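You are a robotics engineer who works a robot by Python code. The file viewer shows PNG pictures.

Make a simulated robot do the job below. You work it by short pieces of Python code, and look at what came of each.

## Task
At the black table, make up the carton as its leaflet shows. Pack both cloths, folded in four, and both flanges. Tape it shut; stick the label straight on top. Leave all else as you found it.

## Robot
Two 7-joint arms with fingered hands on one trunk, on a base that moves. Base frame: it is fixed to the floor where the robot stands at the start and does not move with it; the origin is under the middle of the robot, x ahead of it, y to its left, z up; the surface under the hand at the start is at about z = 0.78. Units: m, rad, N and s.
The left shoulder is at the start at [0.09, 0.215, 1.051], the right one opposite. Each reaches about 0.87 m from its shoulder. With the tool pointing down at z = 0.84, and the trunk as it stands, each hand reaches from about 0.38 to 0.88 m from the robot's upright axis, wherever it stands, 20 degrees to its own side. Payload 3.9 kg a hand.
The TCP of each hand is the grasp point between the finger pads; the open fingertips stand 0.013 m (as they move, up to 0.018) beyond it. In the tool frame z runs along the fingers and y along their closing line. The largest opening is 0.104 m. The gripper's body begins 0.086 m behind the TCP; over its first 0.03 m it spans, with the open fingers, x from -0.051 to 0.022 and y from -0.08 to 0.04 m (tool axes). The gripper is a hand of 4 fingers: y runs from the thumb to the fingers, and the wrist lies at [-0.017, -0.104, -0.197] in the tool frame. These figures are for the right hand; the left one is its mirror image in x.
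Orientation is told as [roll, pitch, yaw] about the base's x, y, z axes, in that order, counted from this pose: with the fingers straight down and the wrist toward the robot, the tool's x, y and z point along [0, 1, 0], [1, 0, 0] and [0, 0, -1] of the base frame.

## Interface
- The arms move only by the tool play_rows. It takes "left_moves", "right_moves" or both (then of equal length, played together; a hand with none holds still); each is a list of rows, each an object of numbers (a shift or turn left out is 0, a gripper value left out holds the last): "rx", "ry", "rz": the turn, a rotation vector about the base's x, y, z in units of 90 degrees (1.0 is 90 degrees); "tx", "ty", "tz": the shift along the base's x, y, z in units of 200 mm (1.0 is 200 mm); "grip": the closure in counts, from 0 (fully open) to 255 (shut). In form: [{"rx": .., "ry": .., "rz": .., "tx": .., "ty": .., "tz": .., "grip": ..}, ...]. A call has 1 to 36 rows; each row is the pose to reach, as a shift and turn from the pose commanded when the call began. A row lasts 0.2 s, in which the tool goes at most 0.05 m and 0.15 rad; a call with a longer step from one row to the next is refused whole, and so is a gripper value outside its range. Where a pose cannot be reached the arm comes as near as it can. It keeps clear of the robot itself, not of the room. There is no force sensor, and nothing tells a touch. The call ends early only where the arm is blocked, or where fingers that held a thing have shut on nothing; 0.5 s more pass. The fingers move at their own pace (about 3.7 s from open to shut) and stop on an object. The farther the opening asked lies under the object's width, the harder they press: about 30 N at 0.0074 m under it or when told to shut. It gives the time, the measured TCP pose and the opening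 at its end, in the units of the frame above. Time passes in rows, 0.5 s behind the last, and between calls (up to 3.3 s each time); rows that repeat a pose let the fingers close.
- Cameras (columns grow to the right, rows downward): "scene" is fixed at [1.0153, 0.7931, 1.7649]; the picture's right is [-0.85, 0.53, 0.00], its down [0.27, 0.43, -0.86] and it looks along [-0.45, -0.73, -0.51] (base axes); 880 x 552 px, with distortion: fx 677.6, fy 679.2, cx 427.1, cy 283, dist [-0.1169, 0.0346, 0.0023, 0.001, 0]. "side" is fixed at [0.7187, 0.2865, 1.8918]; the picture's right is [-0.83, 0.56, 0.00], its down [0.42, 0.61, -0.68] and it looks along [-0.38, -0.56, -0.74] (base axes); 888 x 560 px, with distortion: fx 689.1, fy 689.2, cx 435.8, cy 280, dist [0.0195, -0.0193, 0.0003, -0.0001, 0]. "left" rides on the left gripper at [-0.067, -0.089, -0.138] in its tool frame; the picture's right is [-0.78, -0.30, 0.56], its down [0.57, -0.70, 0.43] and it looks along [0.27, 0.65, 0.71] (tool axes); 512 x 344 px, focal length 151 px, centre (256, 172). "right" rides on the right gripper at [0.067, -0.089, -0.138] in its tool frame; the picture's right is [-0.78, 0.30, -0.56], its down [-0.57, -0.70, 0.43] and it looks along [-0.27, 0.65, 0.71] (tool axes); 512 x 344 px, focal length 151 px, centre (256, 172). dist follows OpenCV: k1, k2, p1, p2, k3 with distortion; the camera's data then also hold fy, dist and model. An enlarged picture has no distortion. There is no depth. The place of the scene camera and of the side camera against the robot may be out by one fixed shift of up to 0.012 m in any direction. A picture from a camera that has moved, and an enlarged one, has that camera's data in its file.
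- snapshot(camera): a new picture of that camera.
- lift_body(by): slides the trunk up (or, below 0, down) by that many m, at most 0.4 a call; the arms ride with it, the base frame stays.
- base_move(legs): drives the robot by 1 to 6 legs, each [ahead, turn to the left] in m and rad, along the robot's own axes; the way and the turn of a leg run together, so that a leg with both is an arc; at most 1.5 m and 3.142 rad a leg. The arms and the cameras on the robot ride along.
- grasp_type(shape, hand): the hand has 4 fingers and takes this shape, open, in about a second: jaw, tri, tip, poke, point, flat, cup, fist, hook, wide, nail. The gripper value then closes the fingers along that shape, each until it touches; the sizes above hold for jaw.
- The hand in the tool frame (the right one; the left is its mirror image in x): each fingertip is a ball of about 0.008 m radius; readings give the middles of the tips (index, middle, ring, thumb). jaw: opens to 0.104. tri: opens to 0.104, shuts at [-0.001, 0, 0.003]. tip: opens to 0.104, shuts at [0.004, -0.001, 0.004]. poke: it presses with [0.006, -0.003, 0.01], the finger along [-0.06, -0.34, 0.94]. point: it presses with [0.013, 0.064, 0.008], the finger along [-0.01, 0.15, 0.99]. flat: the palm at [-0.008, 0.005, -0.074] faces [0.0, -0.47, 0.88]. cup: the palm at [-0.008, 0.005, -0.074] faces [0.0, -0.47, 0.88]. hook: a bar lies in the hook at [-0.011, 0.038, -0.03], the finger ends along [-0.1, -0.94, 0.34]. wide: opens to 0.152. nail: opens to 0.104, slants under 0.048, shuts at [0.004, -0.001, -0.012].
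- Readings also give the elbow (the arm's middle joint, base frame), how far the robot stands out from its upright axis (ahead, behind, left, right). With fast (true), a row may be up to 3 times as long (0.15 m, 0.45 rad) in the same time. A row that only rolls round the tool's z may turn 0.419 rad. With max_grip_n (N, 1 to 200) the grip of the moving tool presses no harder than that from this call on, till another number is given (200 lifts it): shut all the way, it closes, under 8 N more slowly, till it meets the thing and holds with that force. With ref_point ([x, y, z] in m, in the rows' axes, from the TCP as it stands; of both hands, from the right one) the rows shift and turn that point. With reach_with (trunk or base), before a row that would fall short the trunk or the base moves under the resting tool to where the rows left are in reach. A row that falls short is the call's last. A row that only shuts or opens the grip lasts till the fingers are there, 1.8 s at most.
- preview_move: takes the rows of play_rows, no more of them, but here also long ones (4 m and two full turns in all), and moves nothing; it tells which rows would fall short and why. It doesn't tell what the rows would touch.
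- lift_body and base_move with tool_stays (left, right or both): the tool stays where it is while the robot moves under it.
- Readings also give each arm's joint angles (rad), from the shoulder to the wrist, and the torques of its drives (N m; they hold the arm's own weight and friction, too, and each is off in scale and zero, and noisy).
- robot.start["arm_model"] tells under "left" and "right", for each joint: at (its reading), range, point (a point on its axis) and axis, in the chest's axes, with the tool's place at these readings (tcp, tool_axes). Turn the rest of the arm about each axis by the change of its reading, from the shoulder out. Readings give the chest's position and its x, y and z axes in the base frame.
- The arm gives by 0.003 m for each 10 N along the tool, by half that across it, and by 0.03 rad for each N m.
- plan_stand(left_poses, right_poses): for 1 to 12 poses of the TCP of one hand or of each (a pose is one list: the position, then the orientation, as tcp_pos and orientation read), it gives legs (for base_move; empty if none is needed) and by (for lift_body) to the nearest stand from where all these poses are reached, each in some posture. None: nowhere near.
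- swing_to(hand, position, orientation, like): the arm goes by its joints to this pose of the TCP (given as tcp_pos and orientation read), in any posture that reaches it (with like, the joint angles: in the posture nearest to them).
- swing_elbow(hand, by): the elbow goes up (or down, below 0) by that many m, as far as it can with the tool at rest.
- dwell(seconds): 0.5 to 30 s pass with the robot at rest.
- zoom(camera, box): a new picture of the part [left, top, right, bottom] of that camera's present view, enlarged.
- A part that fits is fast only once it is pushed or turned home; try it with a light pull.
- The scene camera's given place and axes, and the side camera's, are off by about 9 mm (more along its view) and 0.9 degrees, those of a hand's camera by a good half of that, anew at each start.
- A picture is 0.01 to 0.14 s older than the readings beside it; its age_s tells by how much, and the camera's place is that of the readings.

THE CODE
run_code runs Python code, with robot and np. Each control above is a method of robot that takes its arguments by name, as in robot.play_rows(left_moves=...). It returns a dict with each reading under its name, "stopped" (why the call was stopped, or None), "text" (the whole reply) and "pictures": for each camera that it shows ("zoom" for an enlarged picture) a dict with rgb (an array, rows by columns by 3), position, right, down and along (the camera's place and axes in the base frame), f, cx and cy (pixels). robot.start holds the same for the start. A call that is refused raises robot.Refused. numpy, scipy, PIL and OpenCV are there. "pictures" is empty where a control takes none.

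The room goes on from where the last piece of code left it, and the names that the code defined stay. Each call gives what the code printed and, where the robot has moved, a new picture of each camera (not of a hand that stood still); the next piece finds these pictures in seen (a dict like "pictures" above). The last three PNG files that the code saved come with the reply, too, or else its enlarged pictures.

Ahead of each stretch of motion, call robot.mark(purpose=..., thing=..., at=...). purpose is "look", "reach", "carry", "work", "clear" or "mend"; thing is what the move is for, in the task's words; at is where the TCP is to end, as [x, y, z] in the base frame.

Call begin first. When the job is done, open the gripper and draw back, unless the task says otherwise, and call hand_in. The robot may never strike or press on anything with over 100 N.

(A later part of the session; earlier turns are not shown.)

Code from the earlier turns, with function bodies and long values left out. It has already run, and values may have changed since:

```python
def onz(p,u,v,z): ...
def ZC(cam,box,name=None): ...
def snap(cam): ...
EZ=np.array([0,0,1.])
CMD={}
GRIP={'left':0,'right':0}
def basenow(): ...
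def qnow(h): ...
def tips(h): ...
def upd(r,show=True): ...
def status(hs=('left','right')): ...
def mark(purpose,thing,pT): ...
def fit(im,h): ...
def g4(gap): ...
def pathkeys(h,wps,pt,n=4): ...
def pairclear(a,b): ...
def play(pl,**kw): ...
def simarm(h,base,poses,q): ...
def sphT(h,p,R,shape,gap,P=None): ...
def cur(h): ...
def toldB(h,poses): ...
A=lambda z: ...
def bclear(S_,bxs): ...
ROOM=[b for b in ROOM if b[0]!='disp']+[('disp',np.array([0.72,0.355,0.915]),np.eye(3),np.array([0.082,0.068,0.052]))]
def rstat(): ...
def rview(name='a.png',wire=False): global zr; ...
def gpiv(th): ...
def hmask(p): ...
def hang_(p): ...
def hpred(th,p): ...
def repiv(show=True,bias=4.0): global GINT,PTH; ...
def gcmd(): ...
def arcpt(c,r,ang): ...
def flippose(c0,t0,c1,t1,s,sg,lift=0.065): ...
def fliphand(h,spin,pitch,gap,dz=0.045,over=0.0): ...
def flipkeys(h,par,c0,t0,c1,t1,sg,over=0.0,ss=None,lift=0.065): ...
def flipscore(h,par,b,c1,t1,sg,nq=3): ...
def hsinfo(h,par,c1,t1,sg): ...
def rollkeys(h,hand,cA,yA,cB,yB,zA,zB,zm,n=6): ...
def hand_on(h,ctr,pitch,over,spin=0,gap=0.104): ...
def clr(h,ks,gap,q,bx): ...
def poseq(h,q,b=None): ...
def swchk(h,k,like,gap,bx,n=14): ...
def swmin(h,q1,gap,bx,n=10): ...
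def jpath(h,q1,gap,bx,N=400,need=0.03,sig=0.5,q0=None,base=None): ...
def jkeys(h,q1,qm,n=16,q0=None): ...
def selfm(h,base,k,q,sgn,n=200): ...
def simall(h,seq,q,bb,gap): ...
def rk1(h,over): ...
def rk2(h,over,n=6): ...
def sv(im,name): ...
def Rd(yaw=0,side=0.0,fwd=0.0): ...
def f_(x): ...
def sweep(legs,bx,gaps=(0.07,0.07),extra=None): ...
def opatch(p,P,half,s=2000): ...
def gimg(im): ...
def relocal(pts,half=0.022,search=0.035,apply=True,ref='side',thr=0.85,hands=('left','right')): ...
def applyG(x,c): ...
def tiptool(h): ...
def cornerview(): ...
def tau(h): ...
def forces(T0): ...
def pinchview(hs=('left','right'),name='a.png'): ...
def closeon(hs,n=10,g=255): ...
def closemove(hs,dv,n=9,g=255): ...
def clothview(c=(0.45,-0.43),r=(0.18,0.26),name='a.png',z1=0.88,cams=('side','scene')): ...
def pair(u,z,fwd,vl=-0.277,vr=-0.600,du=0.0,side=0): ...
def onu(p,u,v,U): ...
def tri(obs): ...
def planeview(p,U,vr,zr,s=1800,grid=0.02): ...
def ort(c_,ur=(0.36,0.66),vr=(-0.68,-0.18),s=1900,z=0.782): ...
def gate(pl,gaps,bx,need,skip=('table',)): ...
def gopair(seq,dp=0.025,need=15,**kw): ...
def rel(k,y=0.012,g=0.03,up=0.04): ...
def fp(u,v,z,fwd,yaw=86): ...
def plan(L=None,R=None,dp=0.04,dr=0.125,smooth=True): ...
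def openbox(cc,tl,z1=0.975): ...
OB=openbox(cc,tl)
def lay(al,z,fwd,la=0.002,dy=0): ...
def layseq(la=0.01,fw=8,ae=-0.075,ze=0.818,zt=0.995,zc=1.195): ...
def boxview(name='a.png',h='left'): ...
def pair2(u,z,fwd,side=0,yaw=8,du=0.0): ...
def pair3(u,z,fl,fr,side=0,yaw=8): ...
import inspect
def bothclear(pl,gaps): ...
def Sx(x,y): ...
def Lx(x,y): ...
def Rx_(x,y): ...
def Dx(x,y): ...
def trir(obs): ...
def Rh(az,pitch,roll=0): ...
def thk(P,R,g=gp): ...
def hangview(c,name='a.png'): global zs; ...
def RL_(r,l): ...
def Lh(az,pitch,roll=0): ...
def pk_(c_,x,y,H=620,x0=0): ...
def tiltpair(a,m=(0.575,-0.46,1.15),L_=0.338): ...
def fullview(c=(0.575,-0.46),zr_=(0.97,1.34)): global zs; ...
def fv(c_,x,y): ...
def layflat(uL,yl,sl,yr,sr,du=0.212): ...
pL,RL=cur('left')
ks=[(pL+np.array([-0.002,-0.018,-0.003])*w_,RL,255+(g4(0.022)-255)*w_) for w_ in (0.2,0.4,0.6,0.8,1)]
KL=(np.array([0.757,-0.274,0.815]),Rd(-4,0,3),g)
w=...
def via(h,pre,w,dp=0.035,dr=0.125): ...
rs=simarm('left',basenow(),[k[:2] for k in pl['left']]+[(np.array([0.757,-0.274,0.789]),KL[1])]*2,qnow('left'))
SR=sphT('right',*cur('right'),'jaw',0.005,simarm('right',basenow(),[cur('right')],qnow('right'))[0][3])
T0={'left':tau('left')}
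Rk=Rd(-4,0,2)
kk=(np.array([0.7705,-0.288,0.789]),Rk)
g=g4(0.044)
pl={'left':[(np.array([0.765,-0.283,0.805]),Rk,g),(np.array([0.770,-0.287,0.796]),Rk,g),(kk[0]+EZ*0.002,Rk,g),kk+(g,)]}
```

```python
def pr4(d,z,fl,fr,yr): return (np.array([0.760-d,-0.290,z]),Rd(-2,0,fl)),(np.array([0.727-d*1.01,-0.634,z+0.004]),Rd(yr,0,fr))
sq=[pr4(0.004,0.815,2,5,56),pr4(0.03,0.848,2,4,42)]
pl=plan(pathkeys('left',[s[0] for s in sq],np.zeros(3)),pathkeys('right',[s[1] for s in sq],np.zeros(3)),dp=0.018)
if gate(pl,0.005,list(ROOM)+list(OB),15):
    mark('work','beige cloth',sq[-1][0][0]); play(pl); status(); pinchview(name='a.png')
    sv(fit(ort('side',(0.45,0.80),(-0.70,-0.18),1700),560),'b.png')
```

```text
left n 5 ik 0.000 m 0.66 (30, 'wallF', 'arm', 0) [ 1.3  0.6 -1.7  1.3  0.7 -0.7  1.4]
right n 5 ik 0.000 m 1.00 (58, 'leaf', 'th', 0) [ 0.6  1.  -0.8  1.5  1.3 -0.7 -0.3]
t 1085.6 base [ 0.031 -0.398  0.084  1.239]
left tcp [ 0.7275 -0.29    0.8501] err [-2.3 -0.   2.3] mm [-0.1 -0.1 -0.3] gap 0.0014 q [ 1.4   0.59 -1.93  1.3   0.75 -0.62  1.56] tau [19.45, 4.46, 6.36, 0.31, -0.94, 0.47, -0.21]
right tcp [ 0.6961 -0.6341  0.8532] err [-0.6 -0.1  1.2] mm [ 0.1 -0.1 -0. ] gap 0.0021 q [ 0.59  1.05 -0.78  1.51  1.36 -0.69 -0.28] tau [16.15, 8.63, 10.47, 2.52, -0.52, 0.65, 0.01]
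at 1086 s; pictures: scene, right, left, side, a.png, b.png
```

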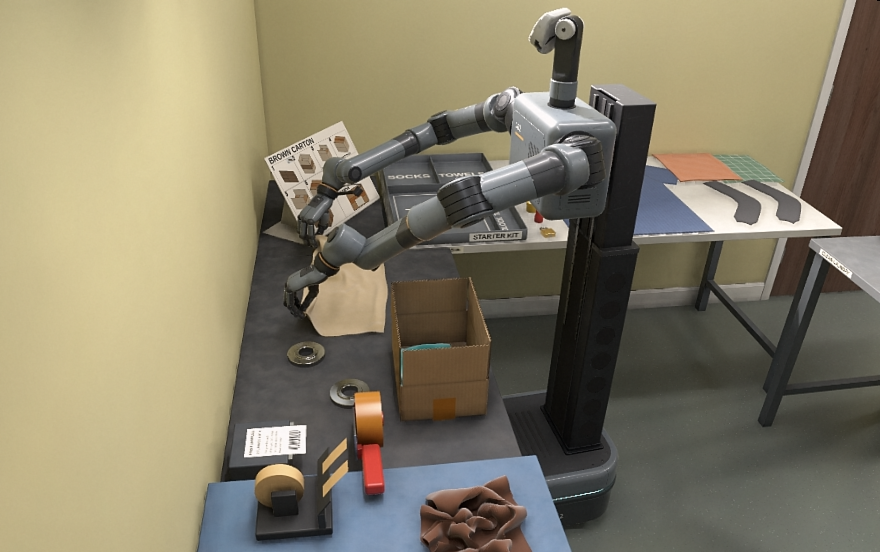

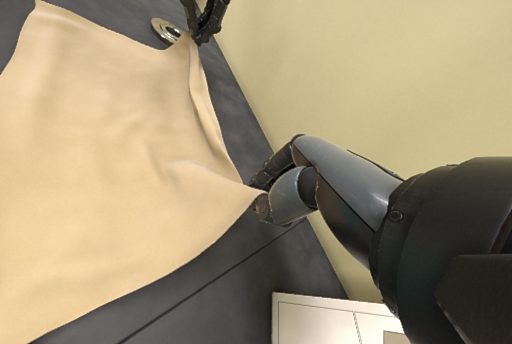

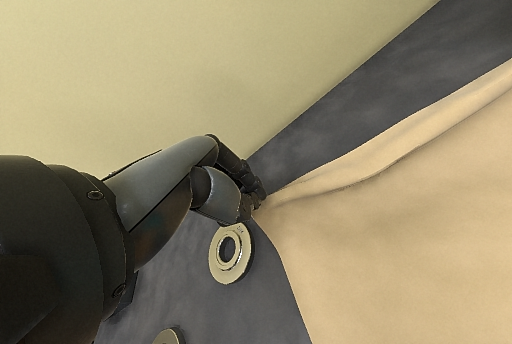

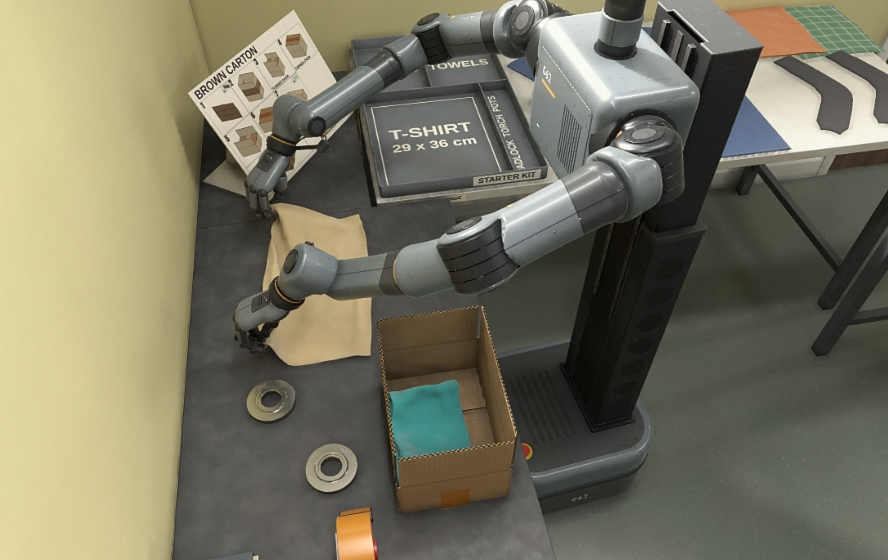

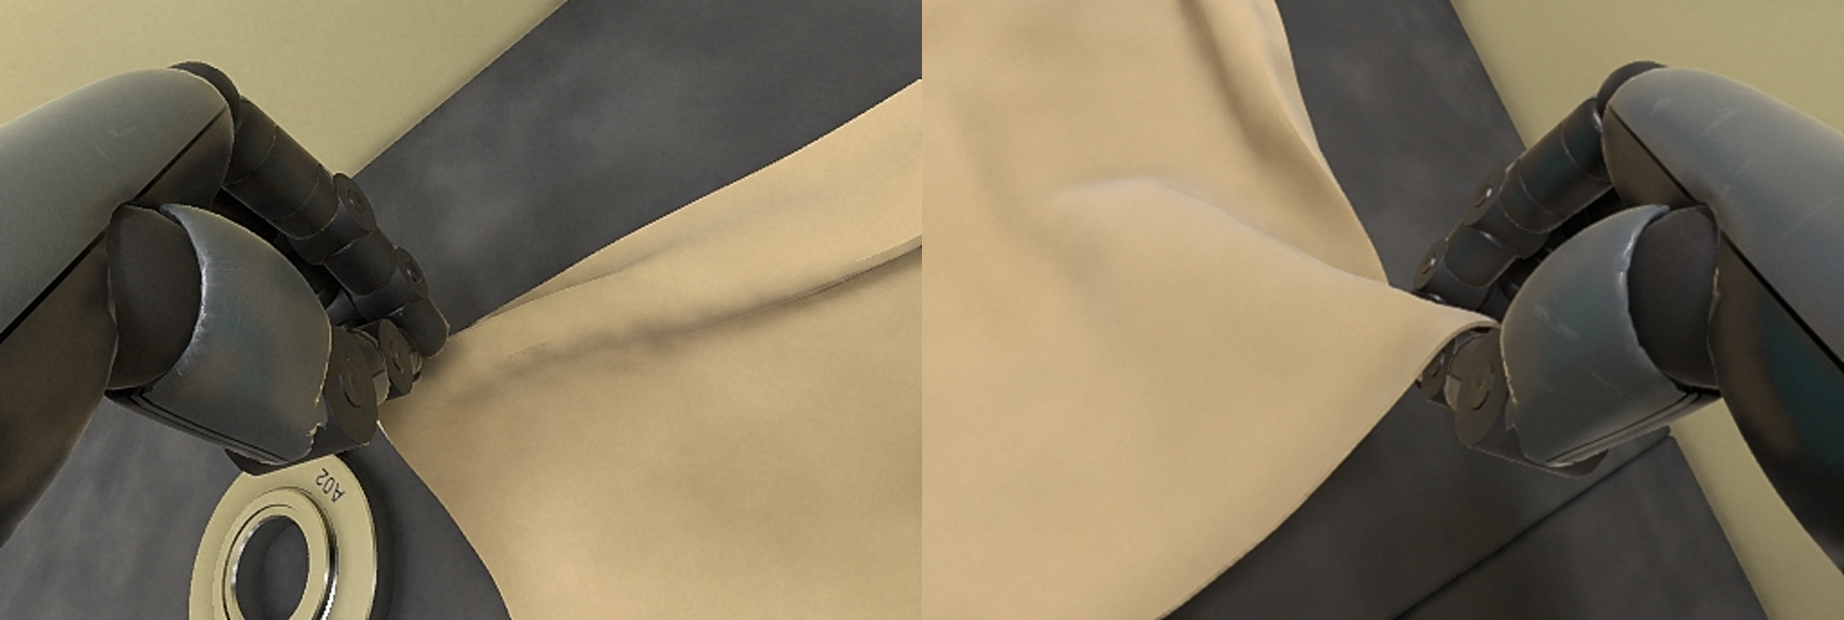

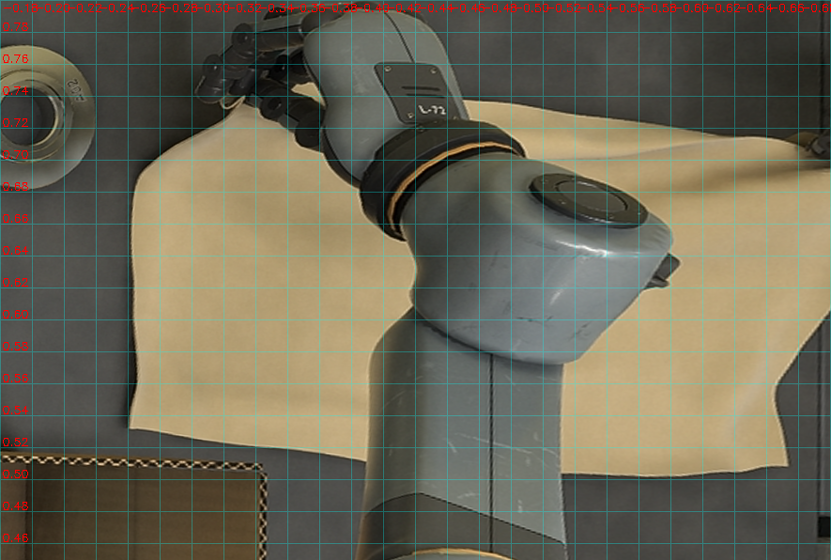

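```python
def pr4(d,z,fl,fr,yr): return (np.array([0.760-d,-0.282,z]),Rd(2,0,fl)),(np.array([0.729-d*0.99,-0.636,z+0.002]),Rd(yr,0,fr))
sq=[pr4(0.085,0.868,2,4,28),pr4(0.14,0.862,2,4,18),pr4(0.185,0.835,0,4,10),pr4(0.205,0.810,0,4,8)]
pl=plan(pathkeys('left',[s[0] for s in sq],np.zeros(3)),pathkeys('right',[s[1] for s in sq],np.zeros(3)),dp=0.022)
if gate(pl,0.005,list(ROOM)+list(OB),20):
    mark('work','beige cloth',sq[-1][0][0]); play(pl); status(); pinchview(name='a.png')
    sv(np.hstack([fit(ort('left',(0.47,0.72),(-0.45,-0.2),2400),560),fit(ort('right',(0.47,0.72),(-0.70,-0.45),2400),560),fit(ort('side',(0.47,0.72),(-0.70,-0.2),1700),560)]),'b.png')
```

```text
left n 11 ik 0.000 m 0.62 (2, 'wallR', 'arm', 10) [ 1.   0.9 -1.7  1.9  0.3 -1.   1.7]
right n 11 ik 0.000 m 0.41 (46, 'white', 'th', 10) [-0.1  1.1 -0.6  2.1  0.1 -0.8  1. ]
NOT PLAYED
at 1086 s; pictures: none, as the robot has not moved
```

```python
def pr4(d,z,fl,fr,yr): w_=min(1,d/0.18); return (np.array([0.760-d,-0.282,z]),Rd(10*w_,-5*w_,fl)),(np.array([0.729-d*0.99,-0.636,z+0.002]),Rd(yr,0,fr))
sq=[pr4(0.085,0.868,-1,4,28),pr4(0.14,0.862,-5,2,18),pr4(0.185,0.835,-9,0,10),pr4(0.205,0.810,-10,0,8)]
mark('work','beige cloth',sq[-1][0][0])
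pl=plan(pathkeys('left',[s[0] for s in sq],np.zeros(3)),pathkeys('right',[s[1] for s in sq],np.zeros(3)),dp=0.022)
if gate(pl,0.005,list(ROOM)+list(OB),25):
    play(pl); status(); pinchview(name='a.png')
    sv(np.hstack([fit(ort('left',(0.47,0.72),(-0.45,-0.2),2400),560),fit(ort('right',(0.47,0.72),(-0.70,-0.45),2400),560),fit(ort('side',(0.47,0.72),(-0.70,-0.2),1700),560)]),'b.png')
```

```text
left n 11 ik 0.000 m 0.68 (40, 'wallR', 'arm', 10) [ 1.1  0.8 -1.7  1.8  0.6 -1.2  1.7]
right n 11 ik 0.000 m 0.41 (49, 'white', 'th', 10) [-0.1  1.1 -0.6  2.1  0.2 -0.8  1. ]
t 1088.5 base [ 0.031 -0.398  0.084  1.237]
left tcp [ 0.5522 -0.2822  0.8116] err [-2.5 -0.3  1.8] mm [ 0.3 -0.2  0. ] gap 0.0014 q [ 1.4   0.74 -1.99  1.85  0.73 -1.03  1.88] tau [15.63, 2.62, 6.39, 3.16, -1.21, -0.01, -0.19]
right tcp [ 0.5245 -0.6361  0.8138] err [-1.6 -0.1  1.8] mm [ 0.2 -0.   0. ] gap 0.0021 q [-0.08  1.1  -0.61  2.09  0.26 -0.86  0.95] tau [7.3, 7.89, 8.45, 5.14, -1.16, 0.48, 0.07]
at 1088 s; pictures: scene, right, left, side, a.png, b.png
```

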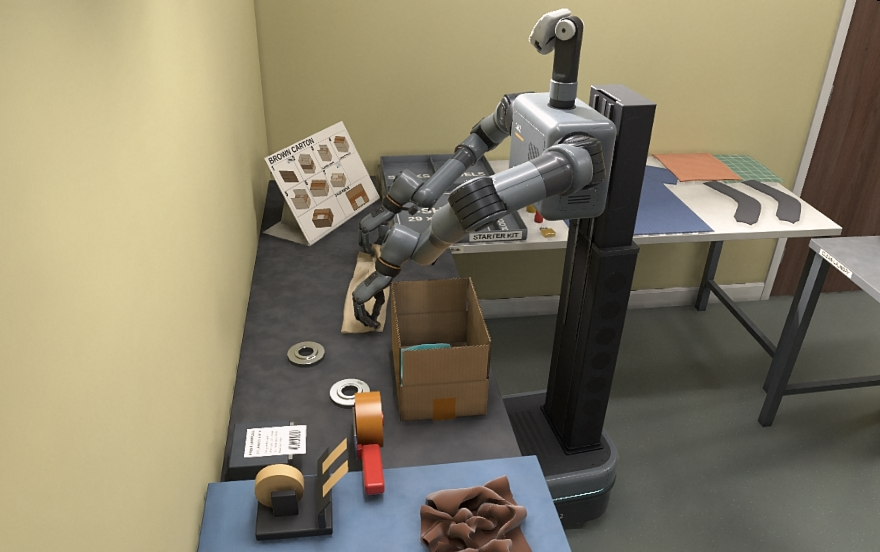

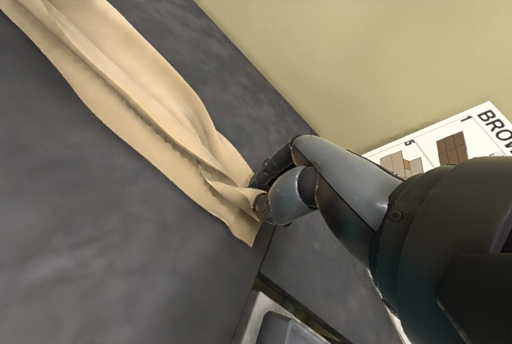

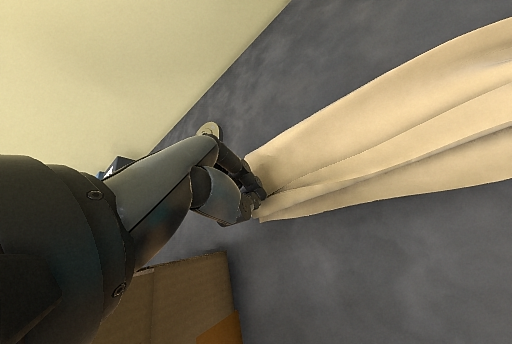

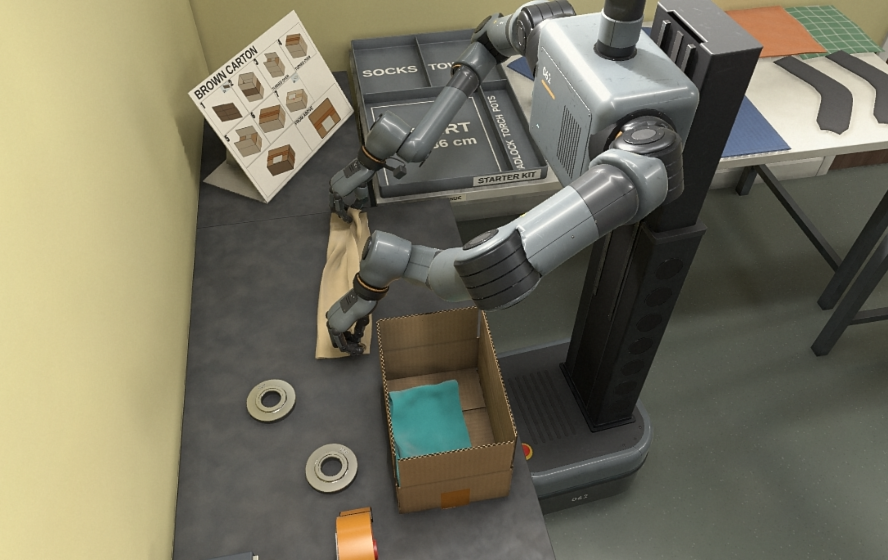

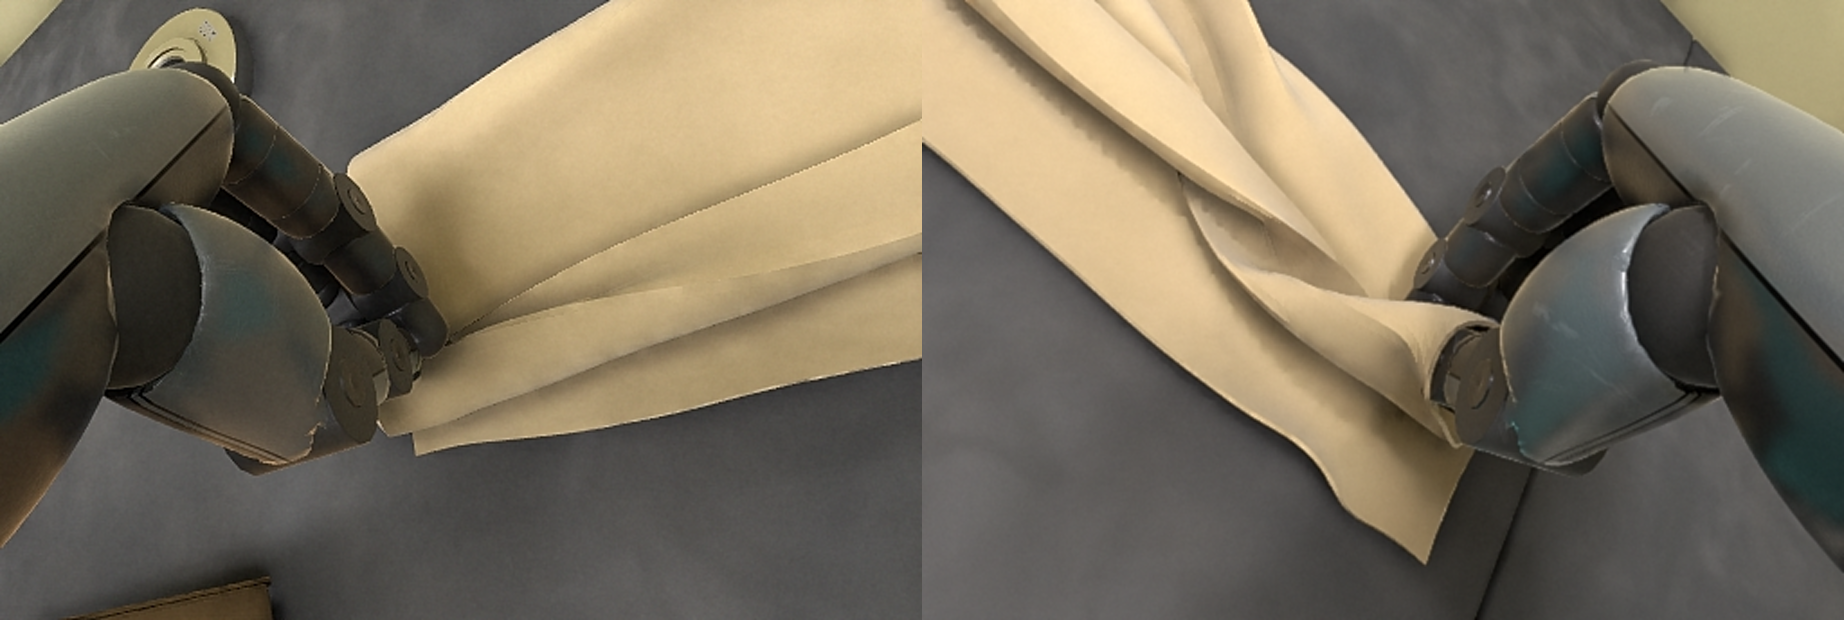

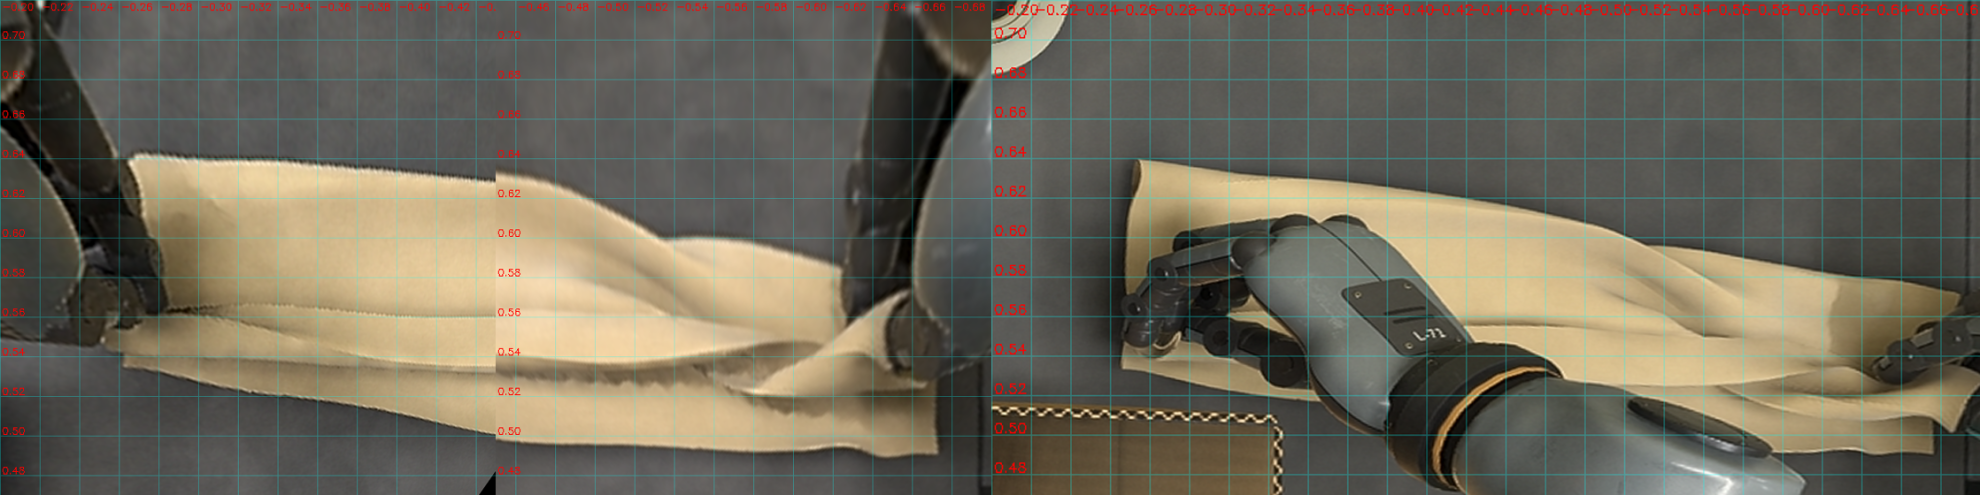

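```python
def pr5(u,z,fl,yr,fr=0,sr=0): return (np.array([u,-0.281,z]),Rd(4,0,fl)),(np.array([u-0.015,-0.640,z]),Rd(yr,sr,fr))
sq=[pr5(0.565,0.88,-8,28),pr5(0.60,0.97,-3,58),pr5(0.665,1.045,0,85),pr5(0.705,1.065,0,95,0,4)]
pl=plan(pathkeys('left',[s[0] for s in sq],np.zeros(3)),pathkeys('right',[s[1] for s in sq],np.zeros(3)),dp=0.025)
if gate(pl,0.005,list(ROOM)+list(OB),25):
    mark('mend','beige cloth',sq[-1][0][0]); play(pl); status(); pinchview(name='a.png')
```

```text
left n 15 ik 0.000 m 0.47 (47, 'wallR', 'arm', 1) [ 1.5  0.9 -1.5  1.7  1.1 -1.1  1.3]
right n 15 ik 0.000 m 0.35 (53, 'white', 'th', 0) [ 1.   1.  -0.6  1.2  1.9 -1.6 -1.2]
t 1092.0 base [ 0.031 -0.398  0.084  1.239]
left tcp [ 0.7026 -0.2818  1.0666] err [-2.3 -0.8  1.8] mm [ 0.3  0.1 -0.1] gap 0.001 q [ 1.78  0.88 -1.79  1.7   1.19 -0.96  1.38] tau [17.5, 6.05, 7.63, -1.58, -1.6, 0.03, -0.26]
right tcp [ 0.6891 -0.6393  1.0666] err [-1.   0.7  1.5] mm [ 0.2 -0.   0. ] gap 0.0021 q [ 1.02  1.04 -0.61  1.24  1.88 -1.58 -1.21] tau [17.72, 10.08, 9.01, 2.09, -0.52, 0.08, 0.03]
at 1093 s; pictures: scene, right, left, side, a.png
```

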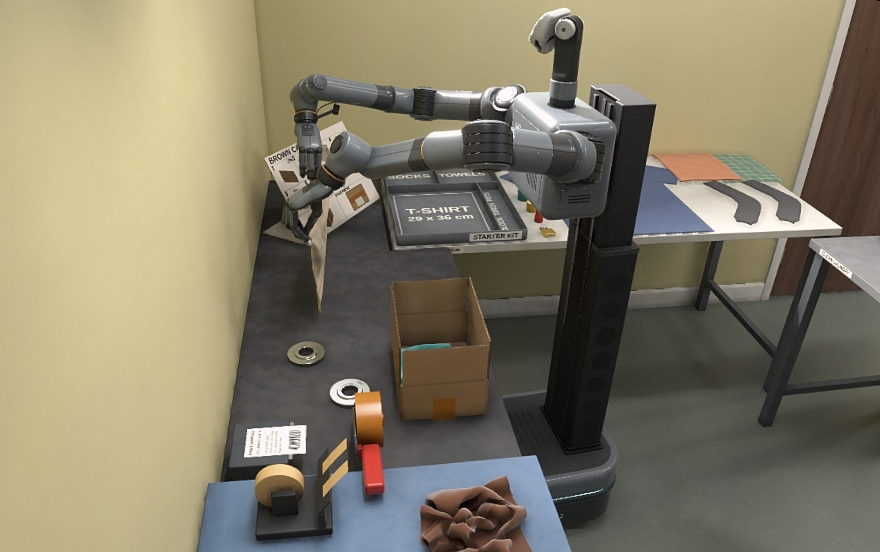

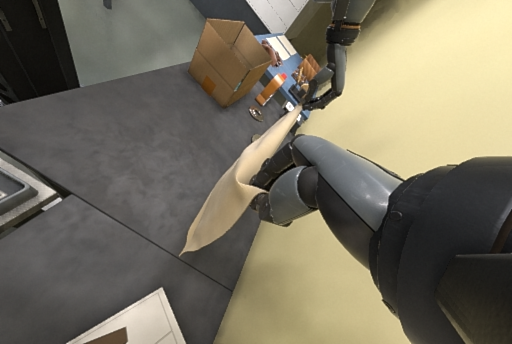

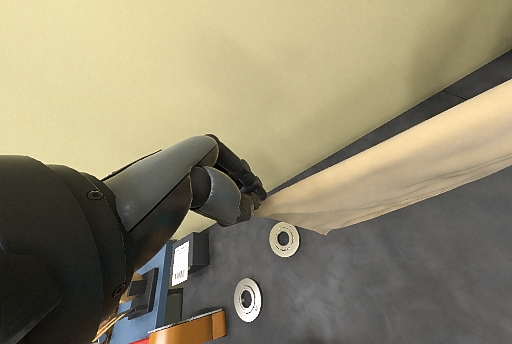

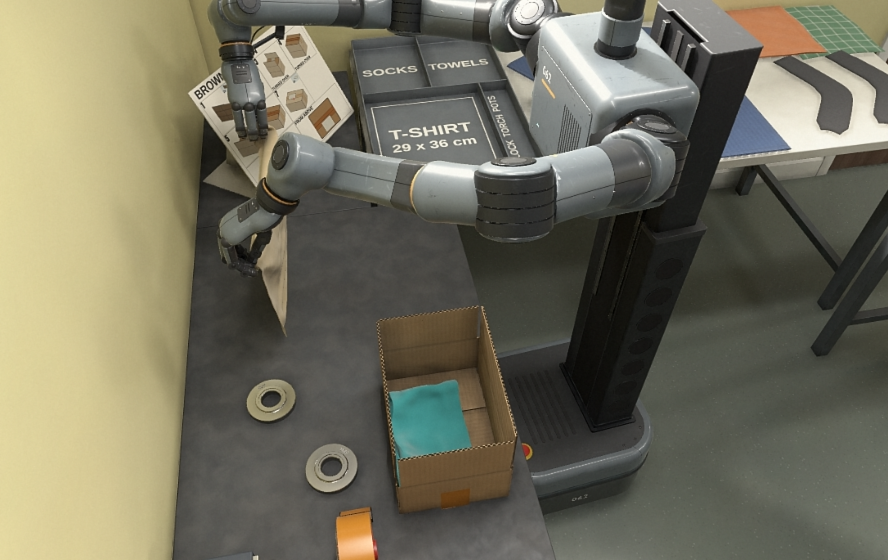

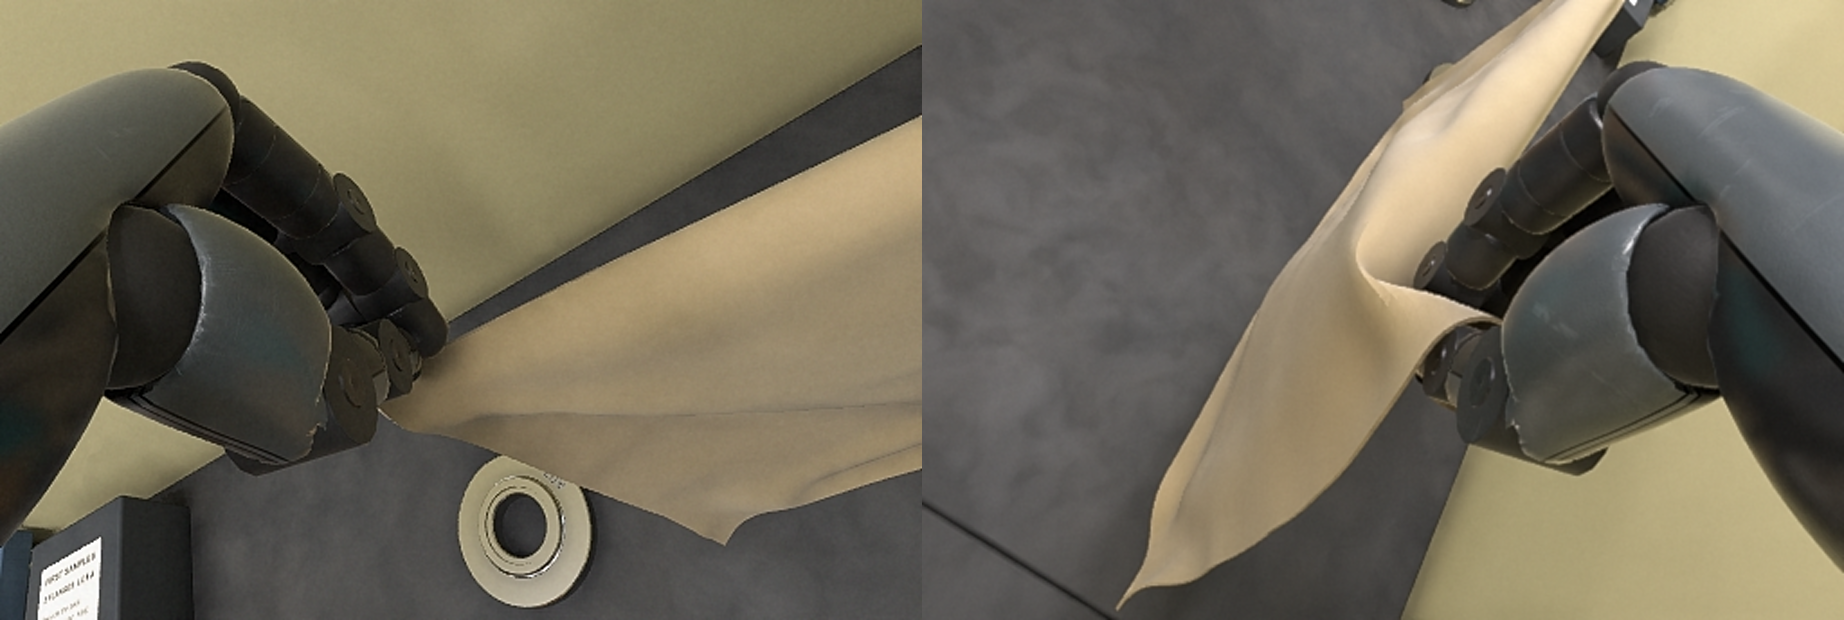

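```python
sq=[pr5(0.725,1.04,0,95,0,4),pr5(0.715,1.012,0,95,0,4),pr5(0.655,0.962,-3,95,0,2),pr5(0.595,0.912,-6,95,0,0),pr5(0.562,0.885,-8,95,0,0)]
pl=plan(pathkeys('left',[s[0] for s in sq],np.zeros(3)),pathkeys('right',[s[1] for s in sq],np.zeros(3)),dp=0.016)
def stripview(ur=(0.50,0.75),name='b.png'):
    sv(np.hstack([fit(ort('left',ur,(-0.45,-0.2),2400),560),fit(ort('right',ur,(-0.70,-0.45),2400),560),fit(ort('side',ur,(-0.70,-0.2),1700),560)]),name)
if gate(pl,0.005,list(ROOM)+list(OB),25):
    mark('work','beige cloth',sq[-1][0][0]); play(pl); status(); stripview()
```

```text
left n 18 ik 0.000 m 0.51 (57, 'wallR', 'palm', 17) [ 1.2  0.9 -1.6  2.   0.7 -1.1  1.6]
right n 18 ik 0.000 m 0.43 (110, 'white', 'th', 17) [ 0.4  1.2 -0.6  1.8  1.9 -1.2 -1.2]
t 1098.8 base [ 0.031 -0.399  0.084  1.24 ]
left tcp [ 0.5591 -0.2815  0.8864] err [-2.7 -0.6  1.6] mm [ 0.2  0.  -0. ] gap 0.001 q [ 1.5   0.93 -1.94  2.02  0.75 -0.96  1.78] tau [15.84, 4.14, 6.34, 2.25, -1.02, -0.2, -0.35]
right tcp [ 0.5464 -0.64    0.8866] err [-0.7 -0.1  1.7] mm [ 0.1 -0.5 -0.3] gap 0.0021 q [ 0.44  1.25 -0.61  1.78  1.87 -1.18 -1.22] tau [12.19, 11.22, 9.91, 1.5, -0.46, -0.14, -0.01]
at 1099 s; pictures: scene, right, left, side, b.png
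```

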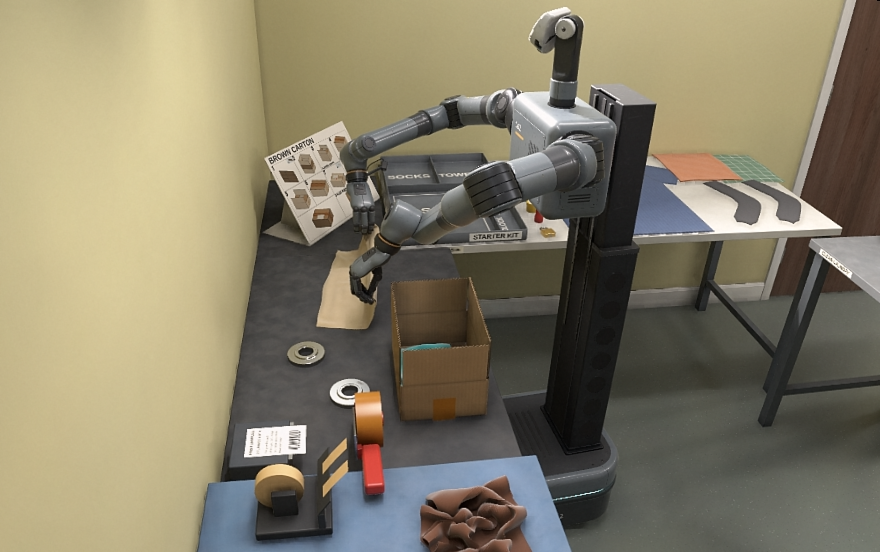

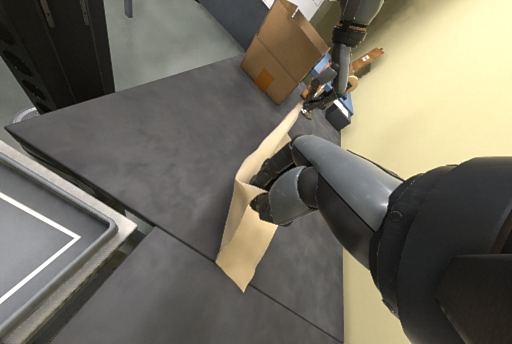

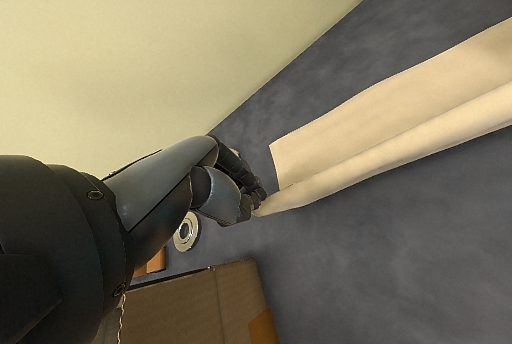

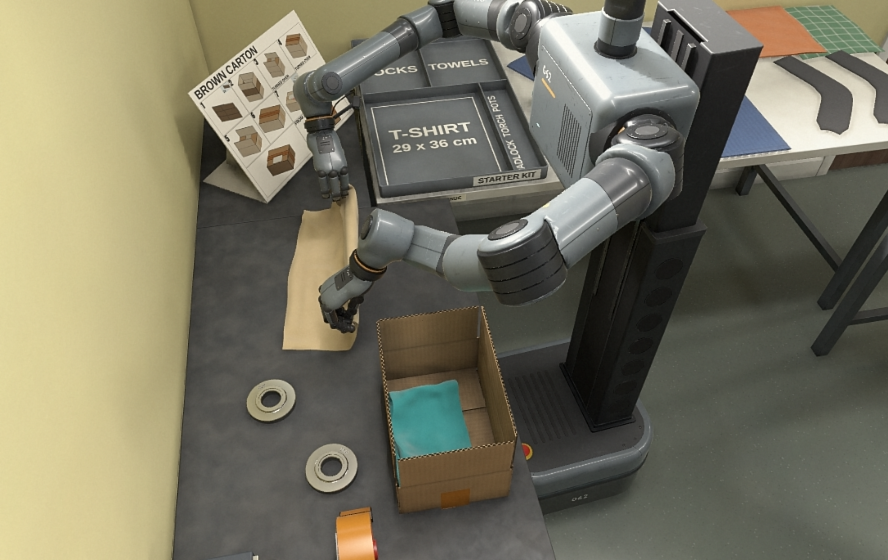

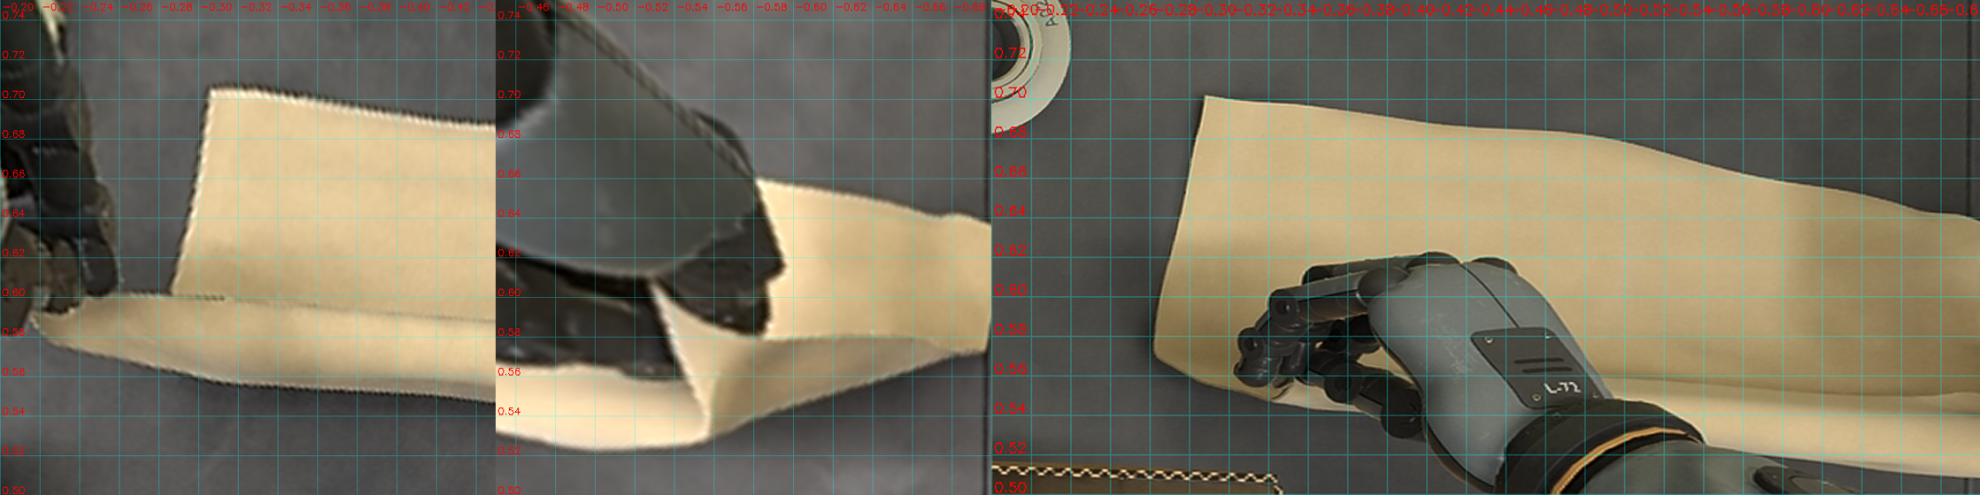

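```python
sr=snap('right'); print(onz(sr,245,292,0.782), onz(snap('side'),304,211,0.782))
def pr6(ul,vl,ur,vr,z,fl,sr=0): return (np.array([ul,vl,z]),Rd(-3,0,fl)),(np.array([ur,vr,z]),Rd(92,sr,0))
sq=[pr6(0.605,-0.296,0.560,-0.652,0.884,-10,-3),pr6(0.652,-0.311,0.596,-0.665,0.852,-12,-6),pr6(0.681,-0.319,0.621,-0.673,0.809,-14,-8)]
pl=plan(pathkeys('left',[s[0] for s in sq],np.zeros(3)),pathkeys('right',[s[1] for s in sq],np.zeros(3)),dp=0.018)
if gate(pl,0.005,list(ROOM)+list(OB),20):
    mark('work','beige cloth',sq[-1][0][0]); play(pl); status(); pinchview(name='a.png')
    sv(np.hstack([fit(ort('left',(0.47,0.74),(-0.48,-0.23),2400),560),fit(ort('right',(0.47,0.74),(-0.73,-0.48),2400),560),fit(ort('side',(0.47,0.74),(-0.73,-0.23),1700),560)]),'b.png')
```

```text
[ 0.6379 -0.709   0.782 ] [ 0.6354 -0.7079  0.782 ]
left n 10 ik 0.000 m 0.54 (61, 'wallR', 'palm', 0) [ 1.3  0.5 -1.7  1.2  1.1 -0.8  1.1]
right n 10 ik 0.000 m 0.59 (71, 'leaf', 'arm', 9) [ 0.7  0.8 -0.7  1.   1.8 -1.4 -1.4]
t 1101.6 base [ 0.03  -0.398  0.084  1.239]
left tcp [ 0.678  -0.3195  0.8107] err [-2.8 -0.5  1.8] mm [-0.1 -0.3  0.2] gap 0.001 q [ 1.42  0.45 -1.92  1.22  1.23 -0.72  1.22] tau [18.65, 5.47, 5.67, -0.73, -1.18, 0.15, -0.31]
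right tcp [ 0.62   -0.6727  0.8109] err [-1.   0.3  1.9] mm [-0.1 -0.1  0.1] gap 0.0021 q [ 0.74  0.87 -0.74  1.01  1.82 -1.4  -1.44] tau [16.01, 11.14, 7.16, 2.21, -0.58, -0.25, 0.05]
at 1102 s; pictures: scene, right, left, side, a.png, b.png
```

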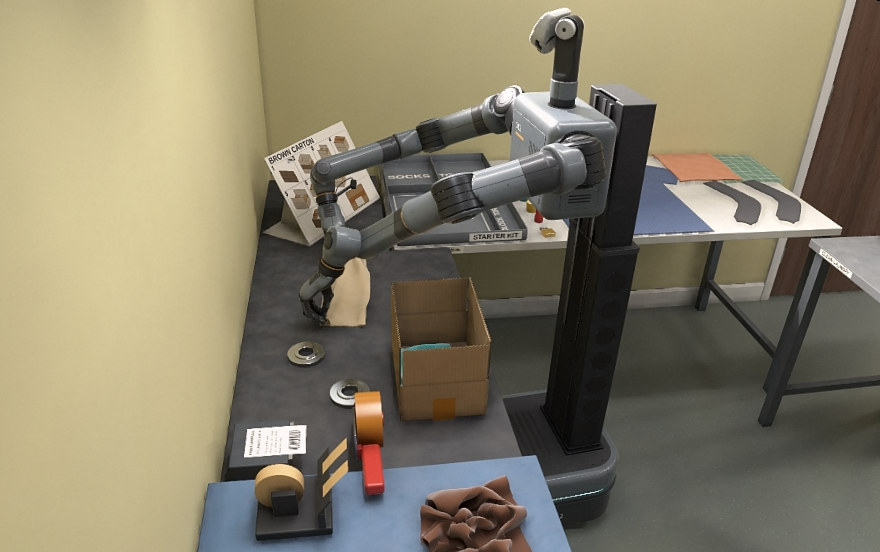

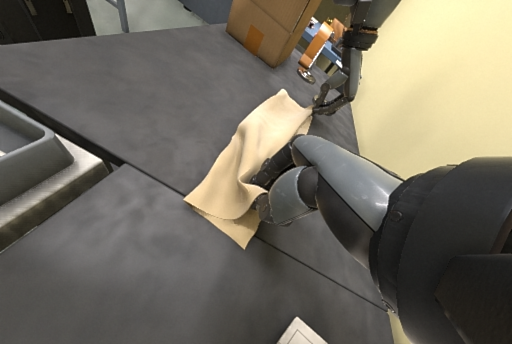

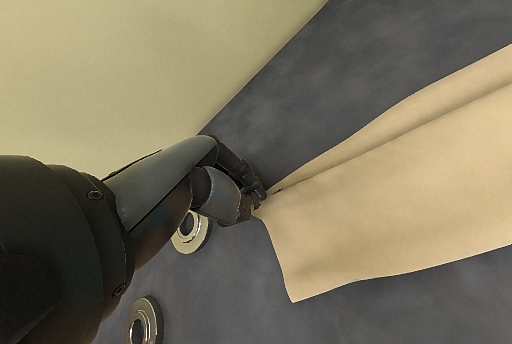

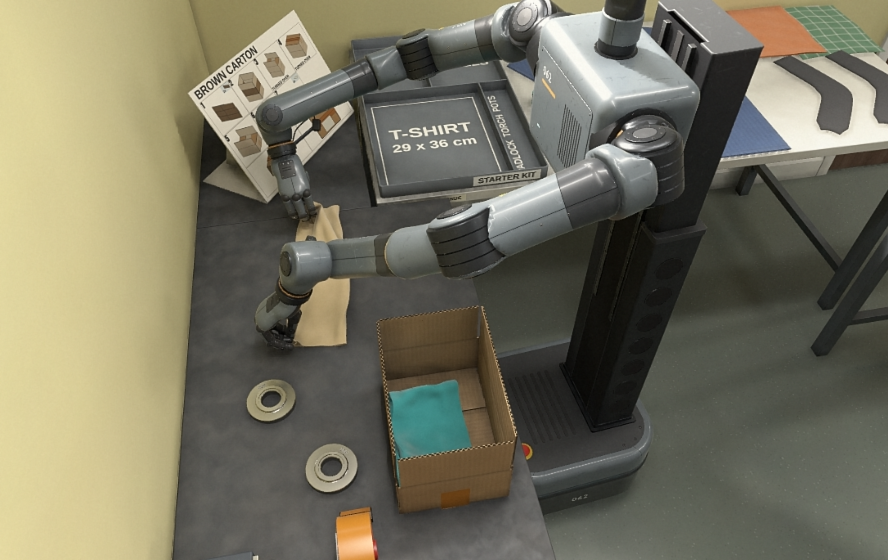

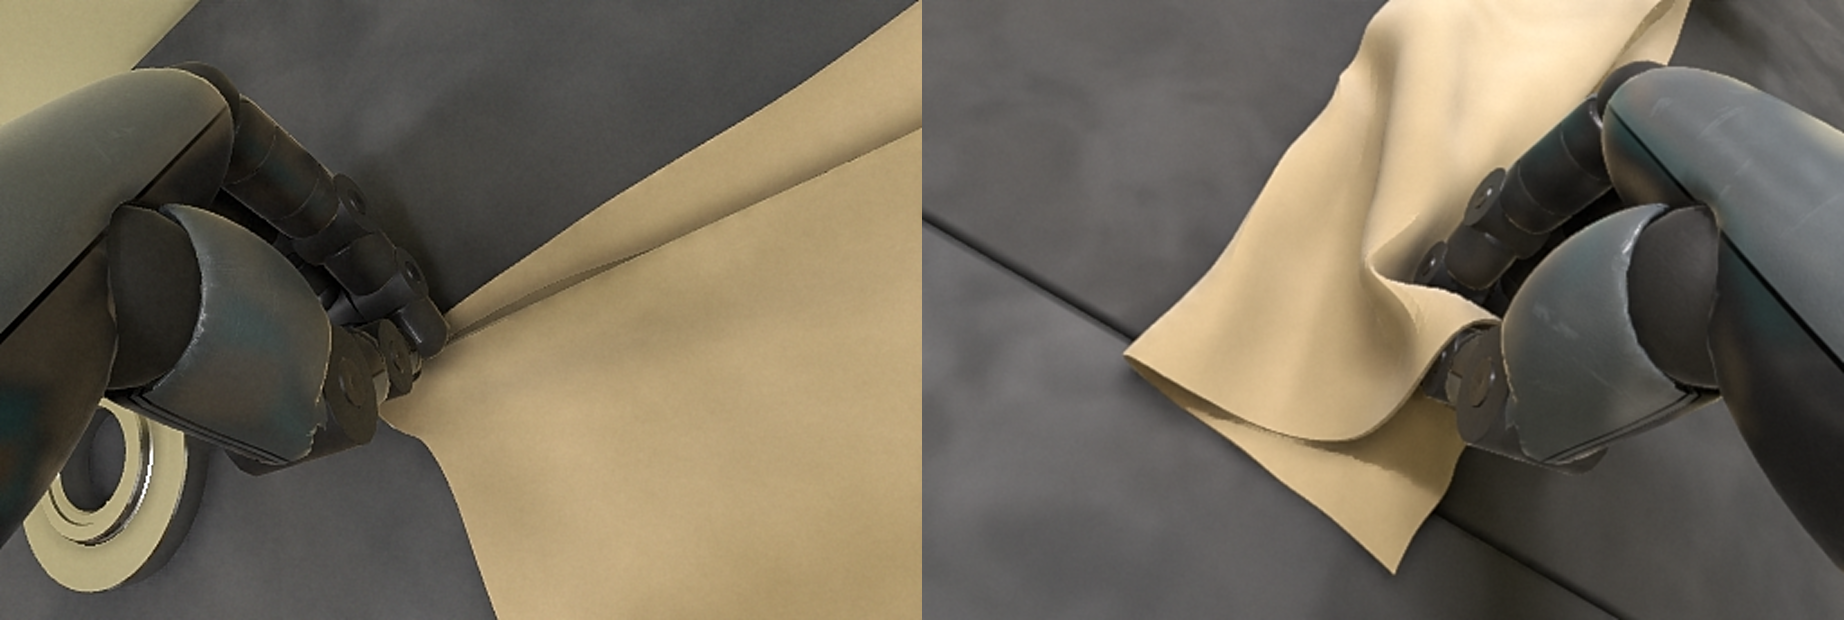

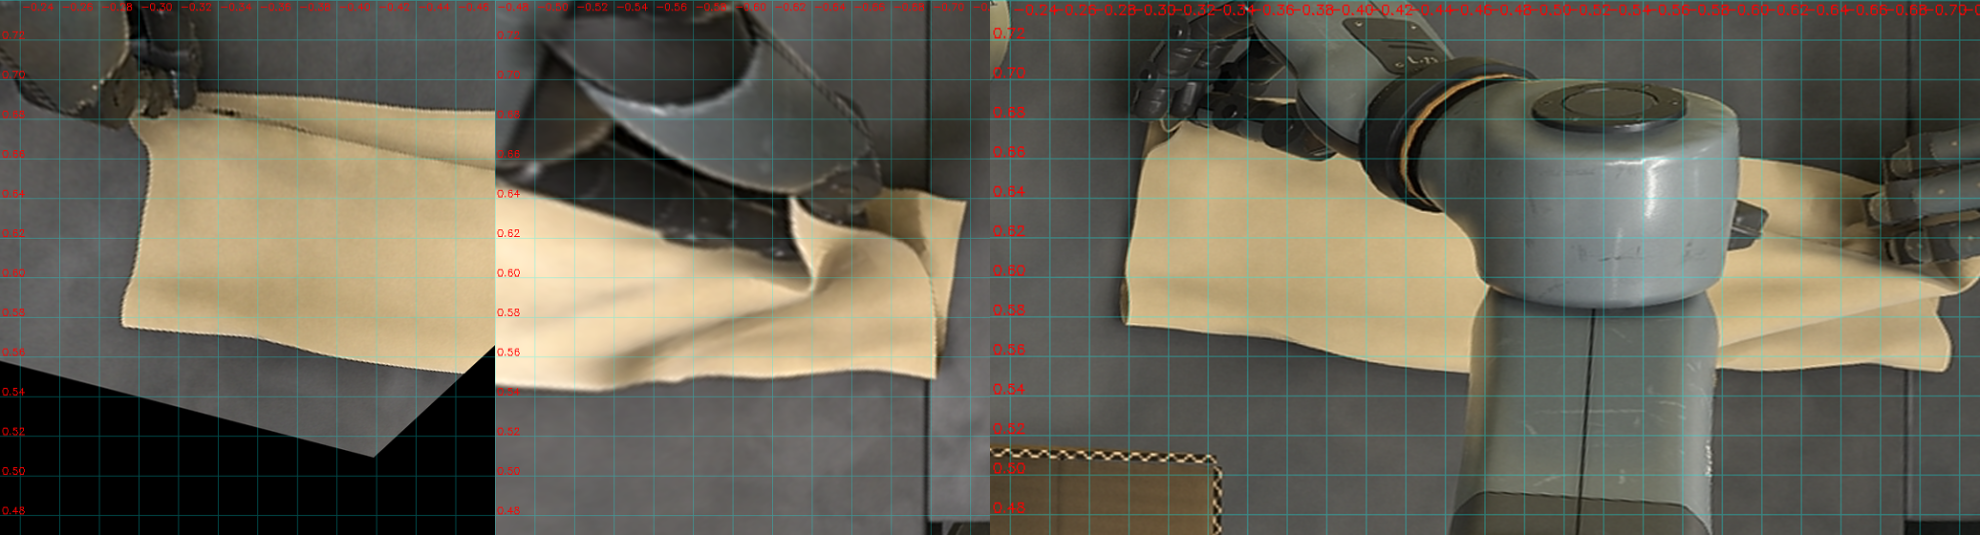

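```python
sq=[pr6(0.655,-0.314,0.595,-0.668,0.848,-12,-6),pr6(0.60,-0.306,0.540,-0.660,0.872,-10,-2),pr6(0.565,-0.302,0.498,-0.654,0.862,-10,0),pr6(0.60,-0.308,0.53,-0.660,0.862,-10,-2),pr6(0.645,-0.315,0.572,-0.667,0.842,-12,-6),pr6(0.668,-0.318,0.595,-0.671,0.809,-14,-8)]
for i,dz in ((1,0.008),(2,0.02),(3,0.012),(4,0.008)): sq[i]=((sq[i][0][0]+EZ*dz,sq[i][0][1]),sq[i][1])
pl=plan(pathkeys('left',[s[0] for s in sq],np.zeros(3)),pathkeys('right',[s[1] for s in sq],np.zeros(3)),dp=0.02)
if gate(pl,0.005,list(ROOM)+list(OB),20):
    mark('mend','beige cloth',sq[-1][1][0]); play(pl); status(); pinchview(name='a.png')
    sv(np.hstack([fit(ort('left',(0.47,0.74),(-0.48,-0.23),2400),560),fit(ort('right',(0.47,0.74),(-0.73,-0.48),2400),560),fit(ort('side',(0.47,0.74),(-0.73,-0.23),1700),560)]),'b.png')
```

```text
left n 16 ik 0.000 m 0.59 (62, 'wallR', 'arm', 15) [ 1.2  0.5 -1.6  1.3  1.  -0.9  1.1]
right n 16 ik 0.000 m 0.61 (59, 'white', 'th', 8) [ 0.6  0.9 -0.7  1.2  1.8 -1.4 -1.4]
t 1105.3 base [ 0.031 -0.398  0.084  1.237]
left tcp [ 0.6643 -0.319   0.8112] err [-3.4 -1.   2.5] mm [-0.1  0.1 -0.1] gap 0.001 q [ 1.43  0.5  -1.93  1.3   1.2  -0.72  1.28] tau [18.57, 5.5, 5.01, -1.12, -1.36, 0.04, -0.36]
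right tcp [ 0.5941 -0.6705  0.8108] err [-0.9  0.5  1.8] mm [-0.2 -0.1 -0.1] gap 0.0021 q [ 0.64  0.96 -0.72  1.21  1.83 -1.36 -1.37] tau [15.42, 10.88, 7.99, 1.69, -0.67, -0.32, -0.02]
at 1105 s; pictures: scene, right, left, side, a.png, b.png
```

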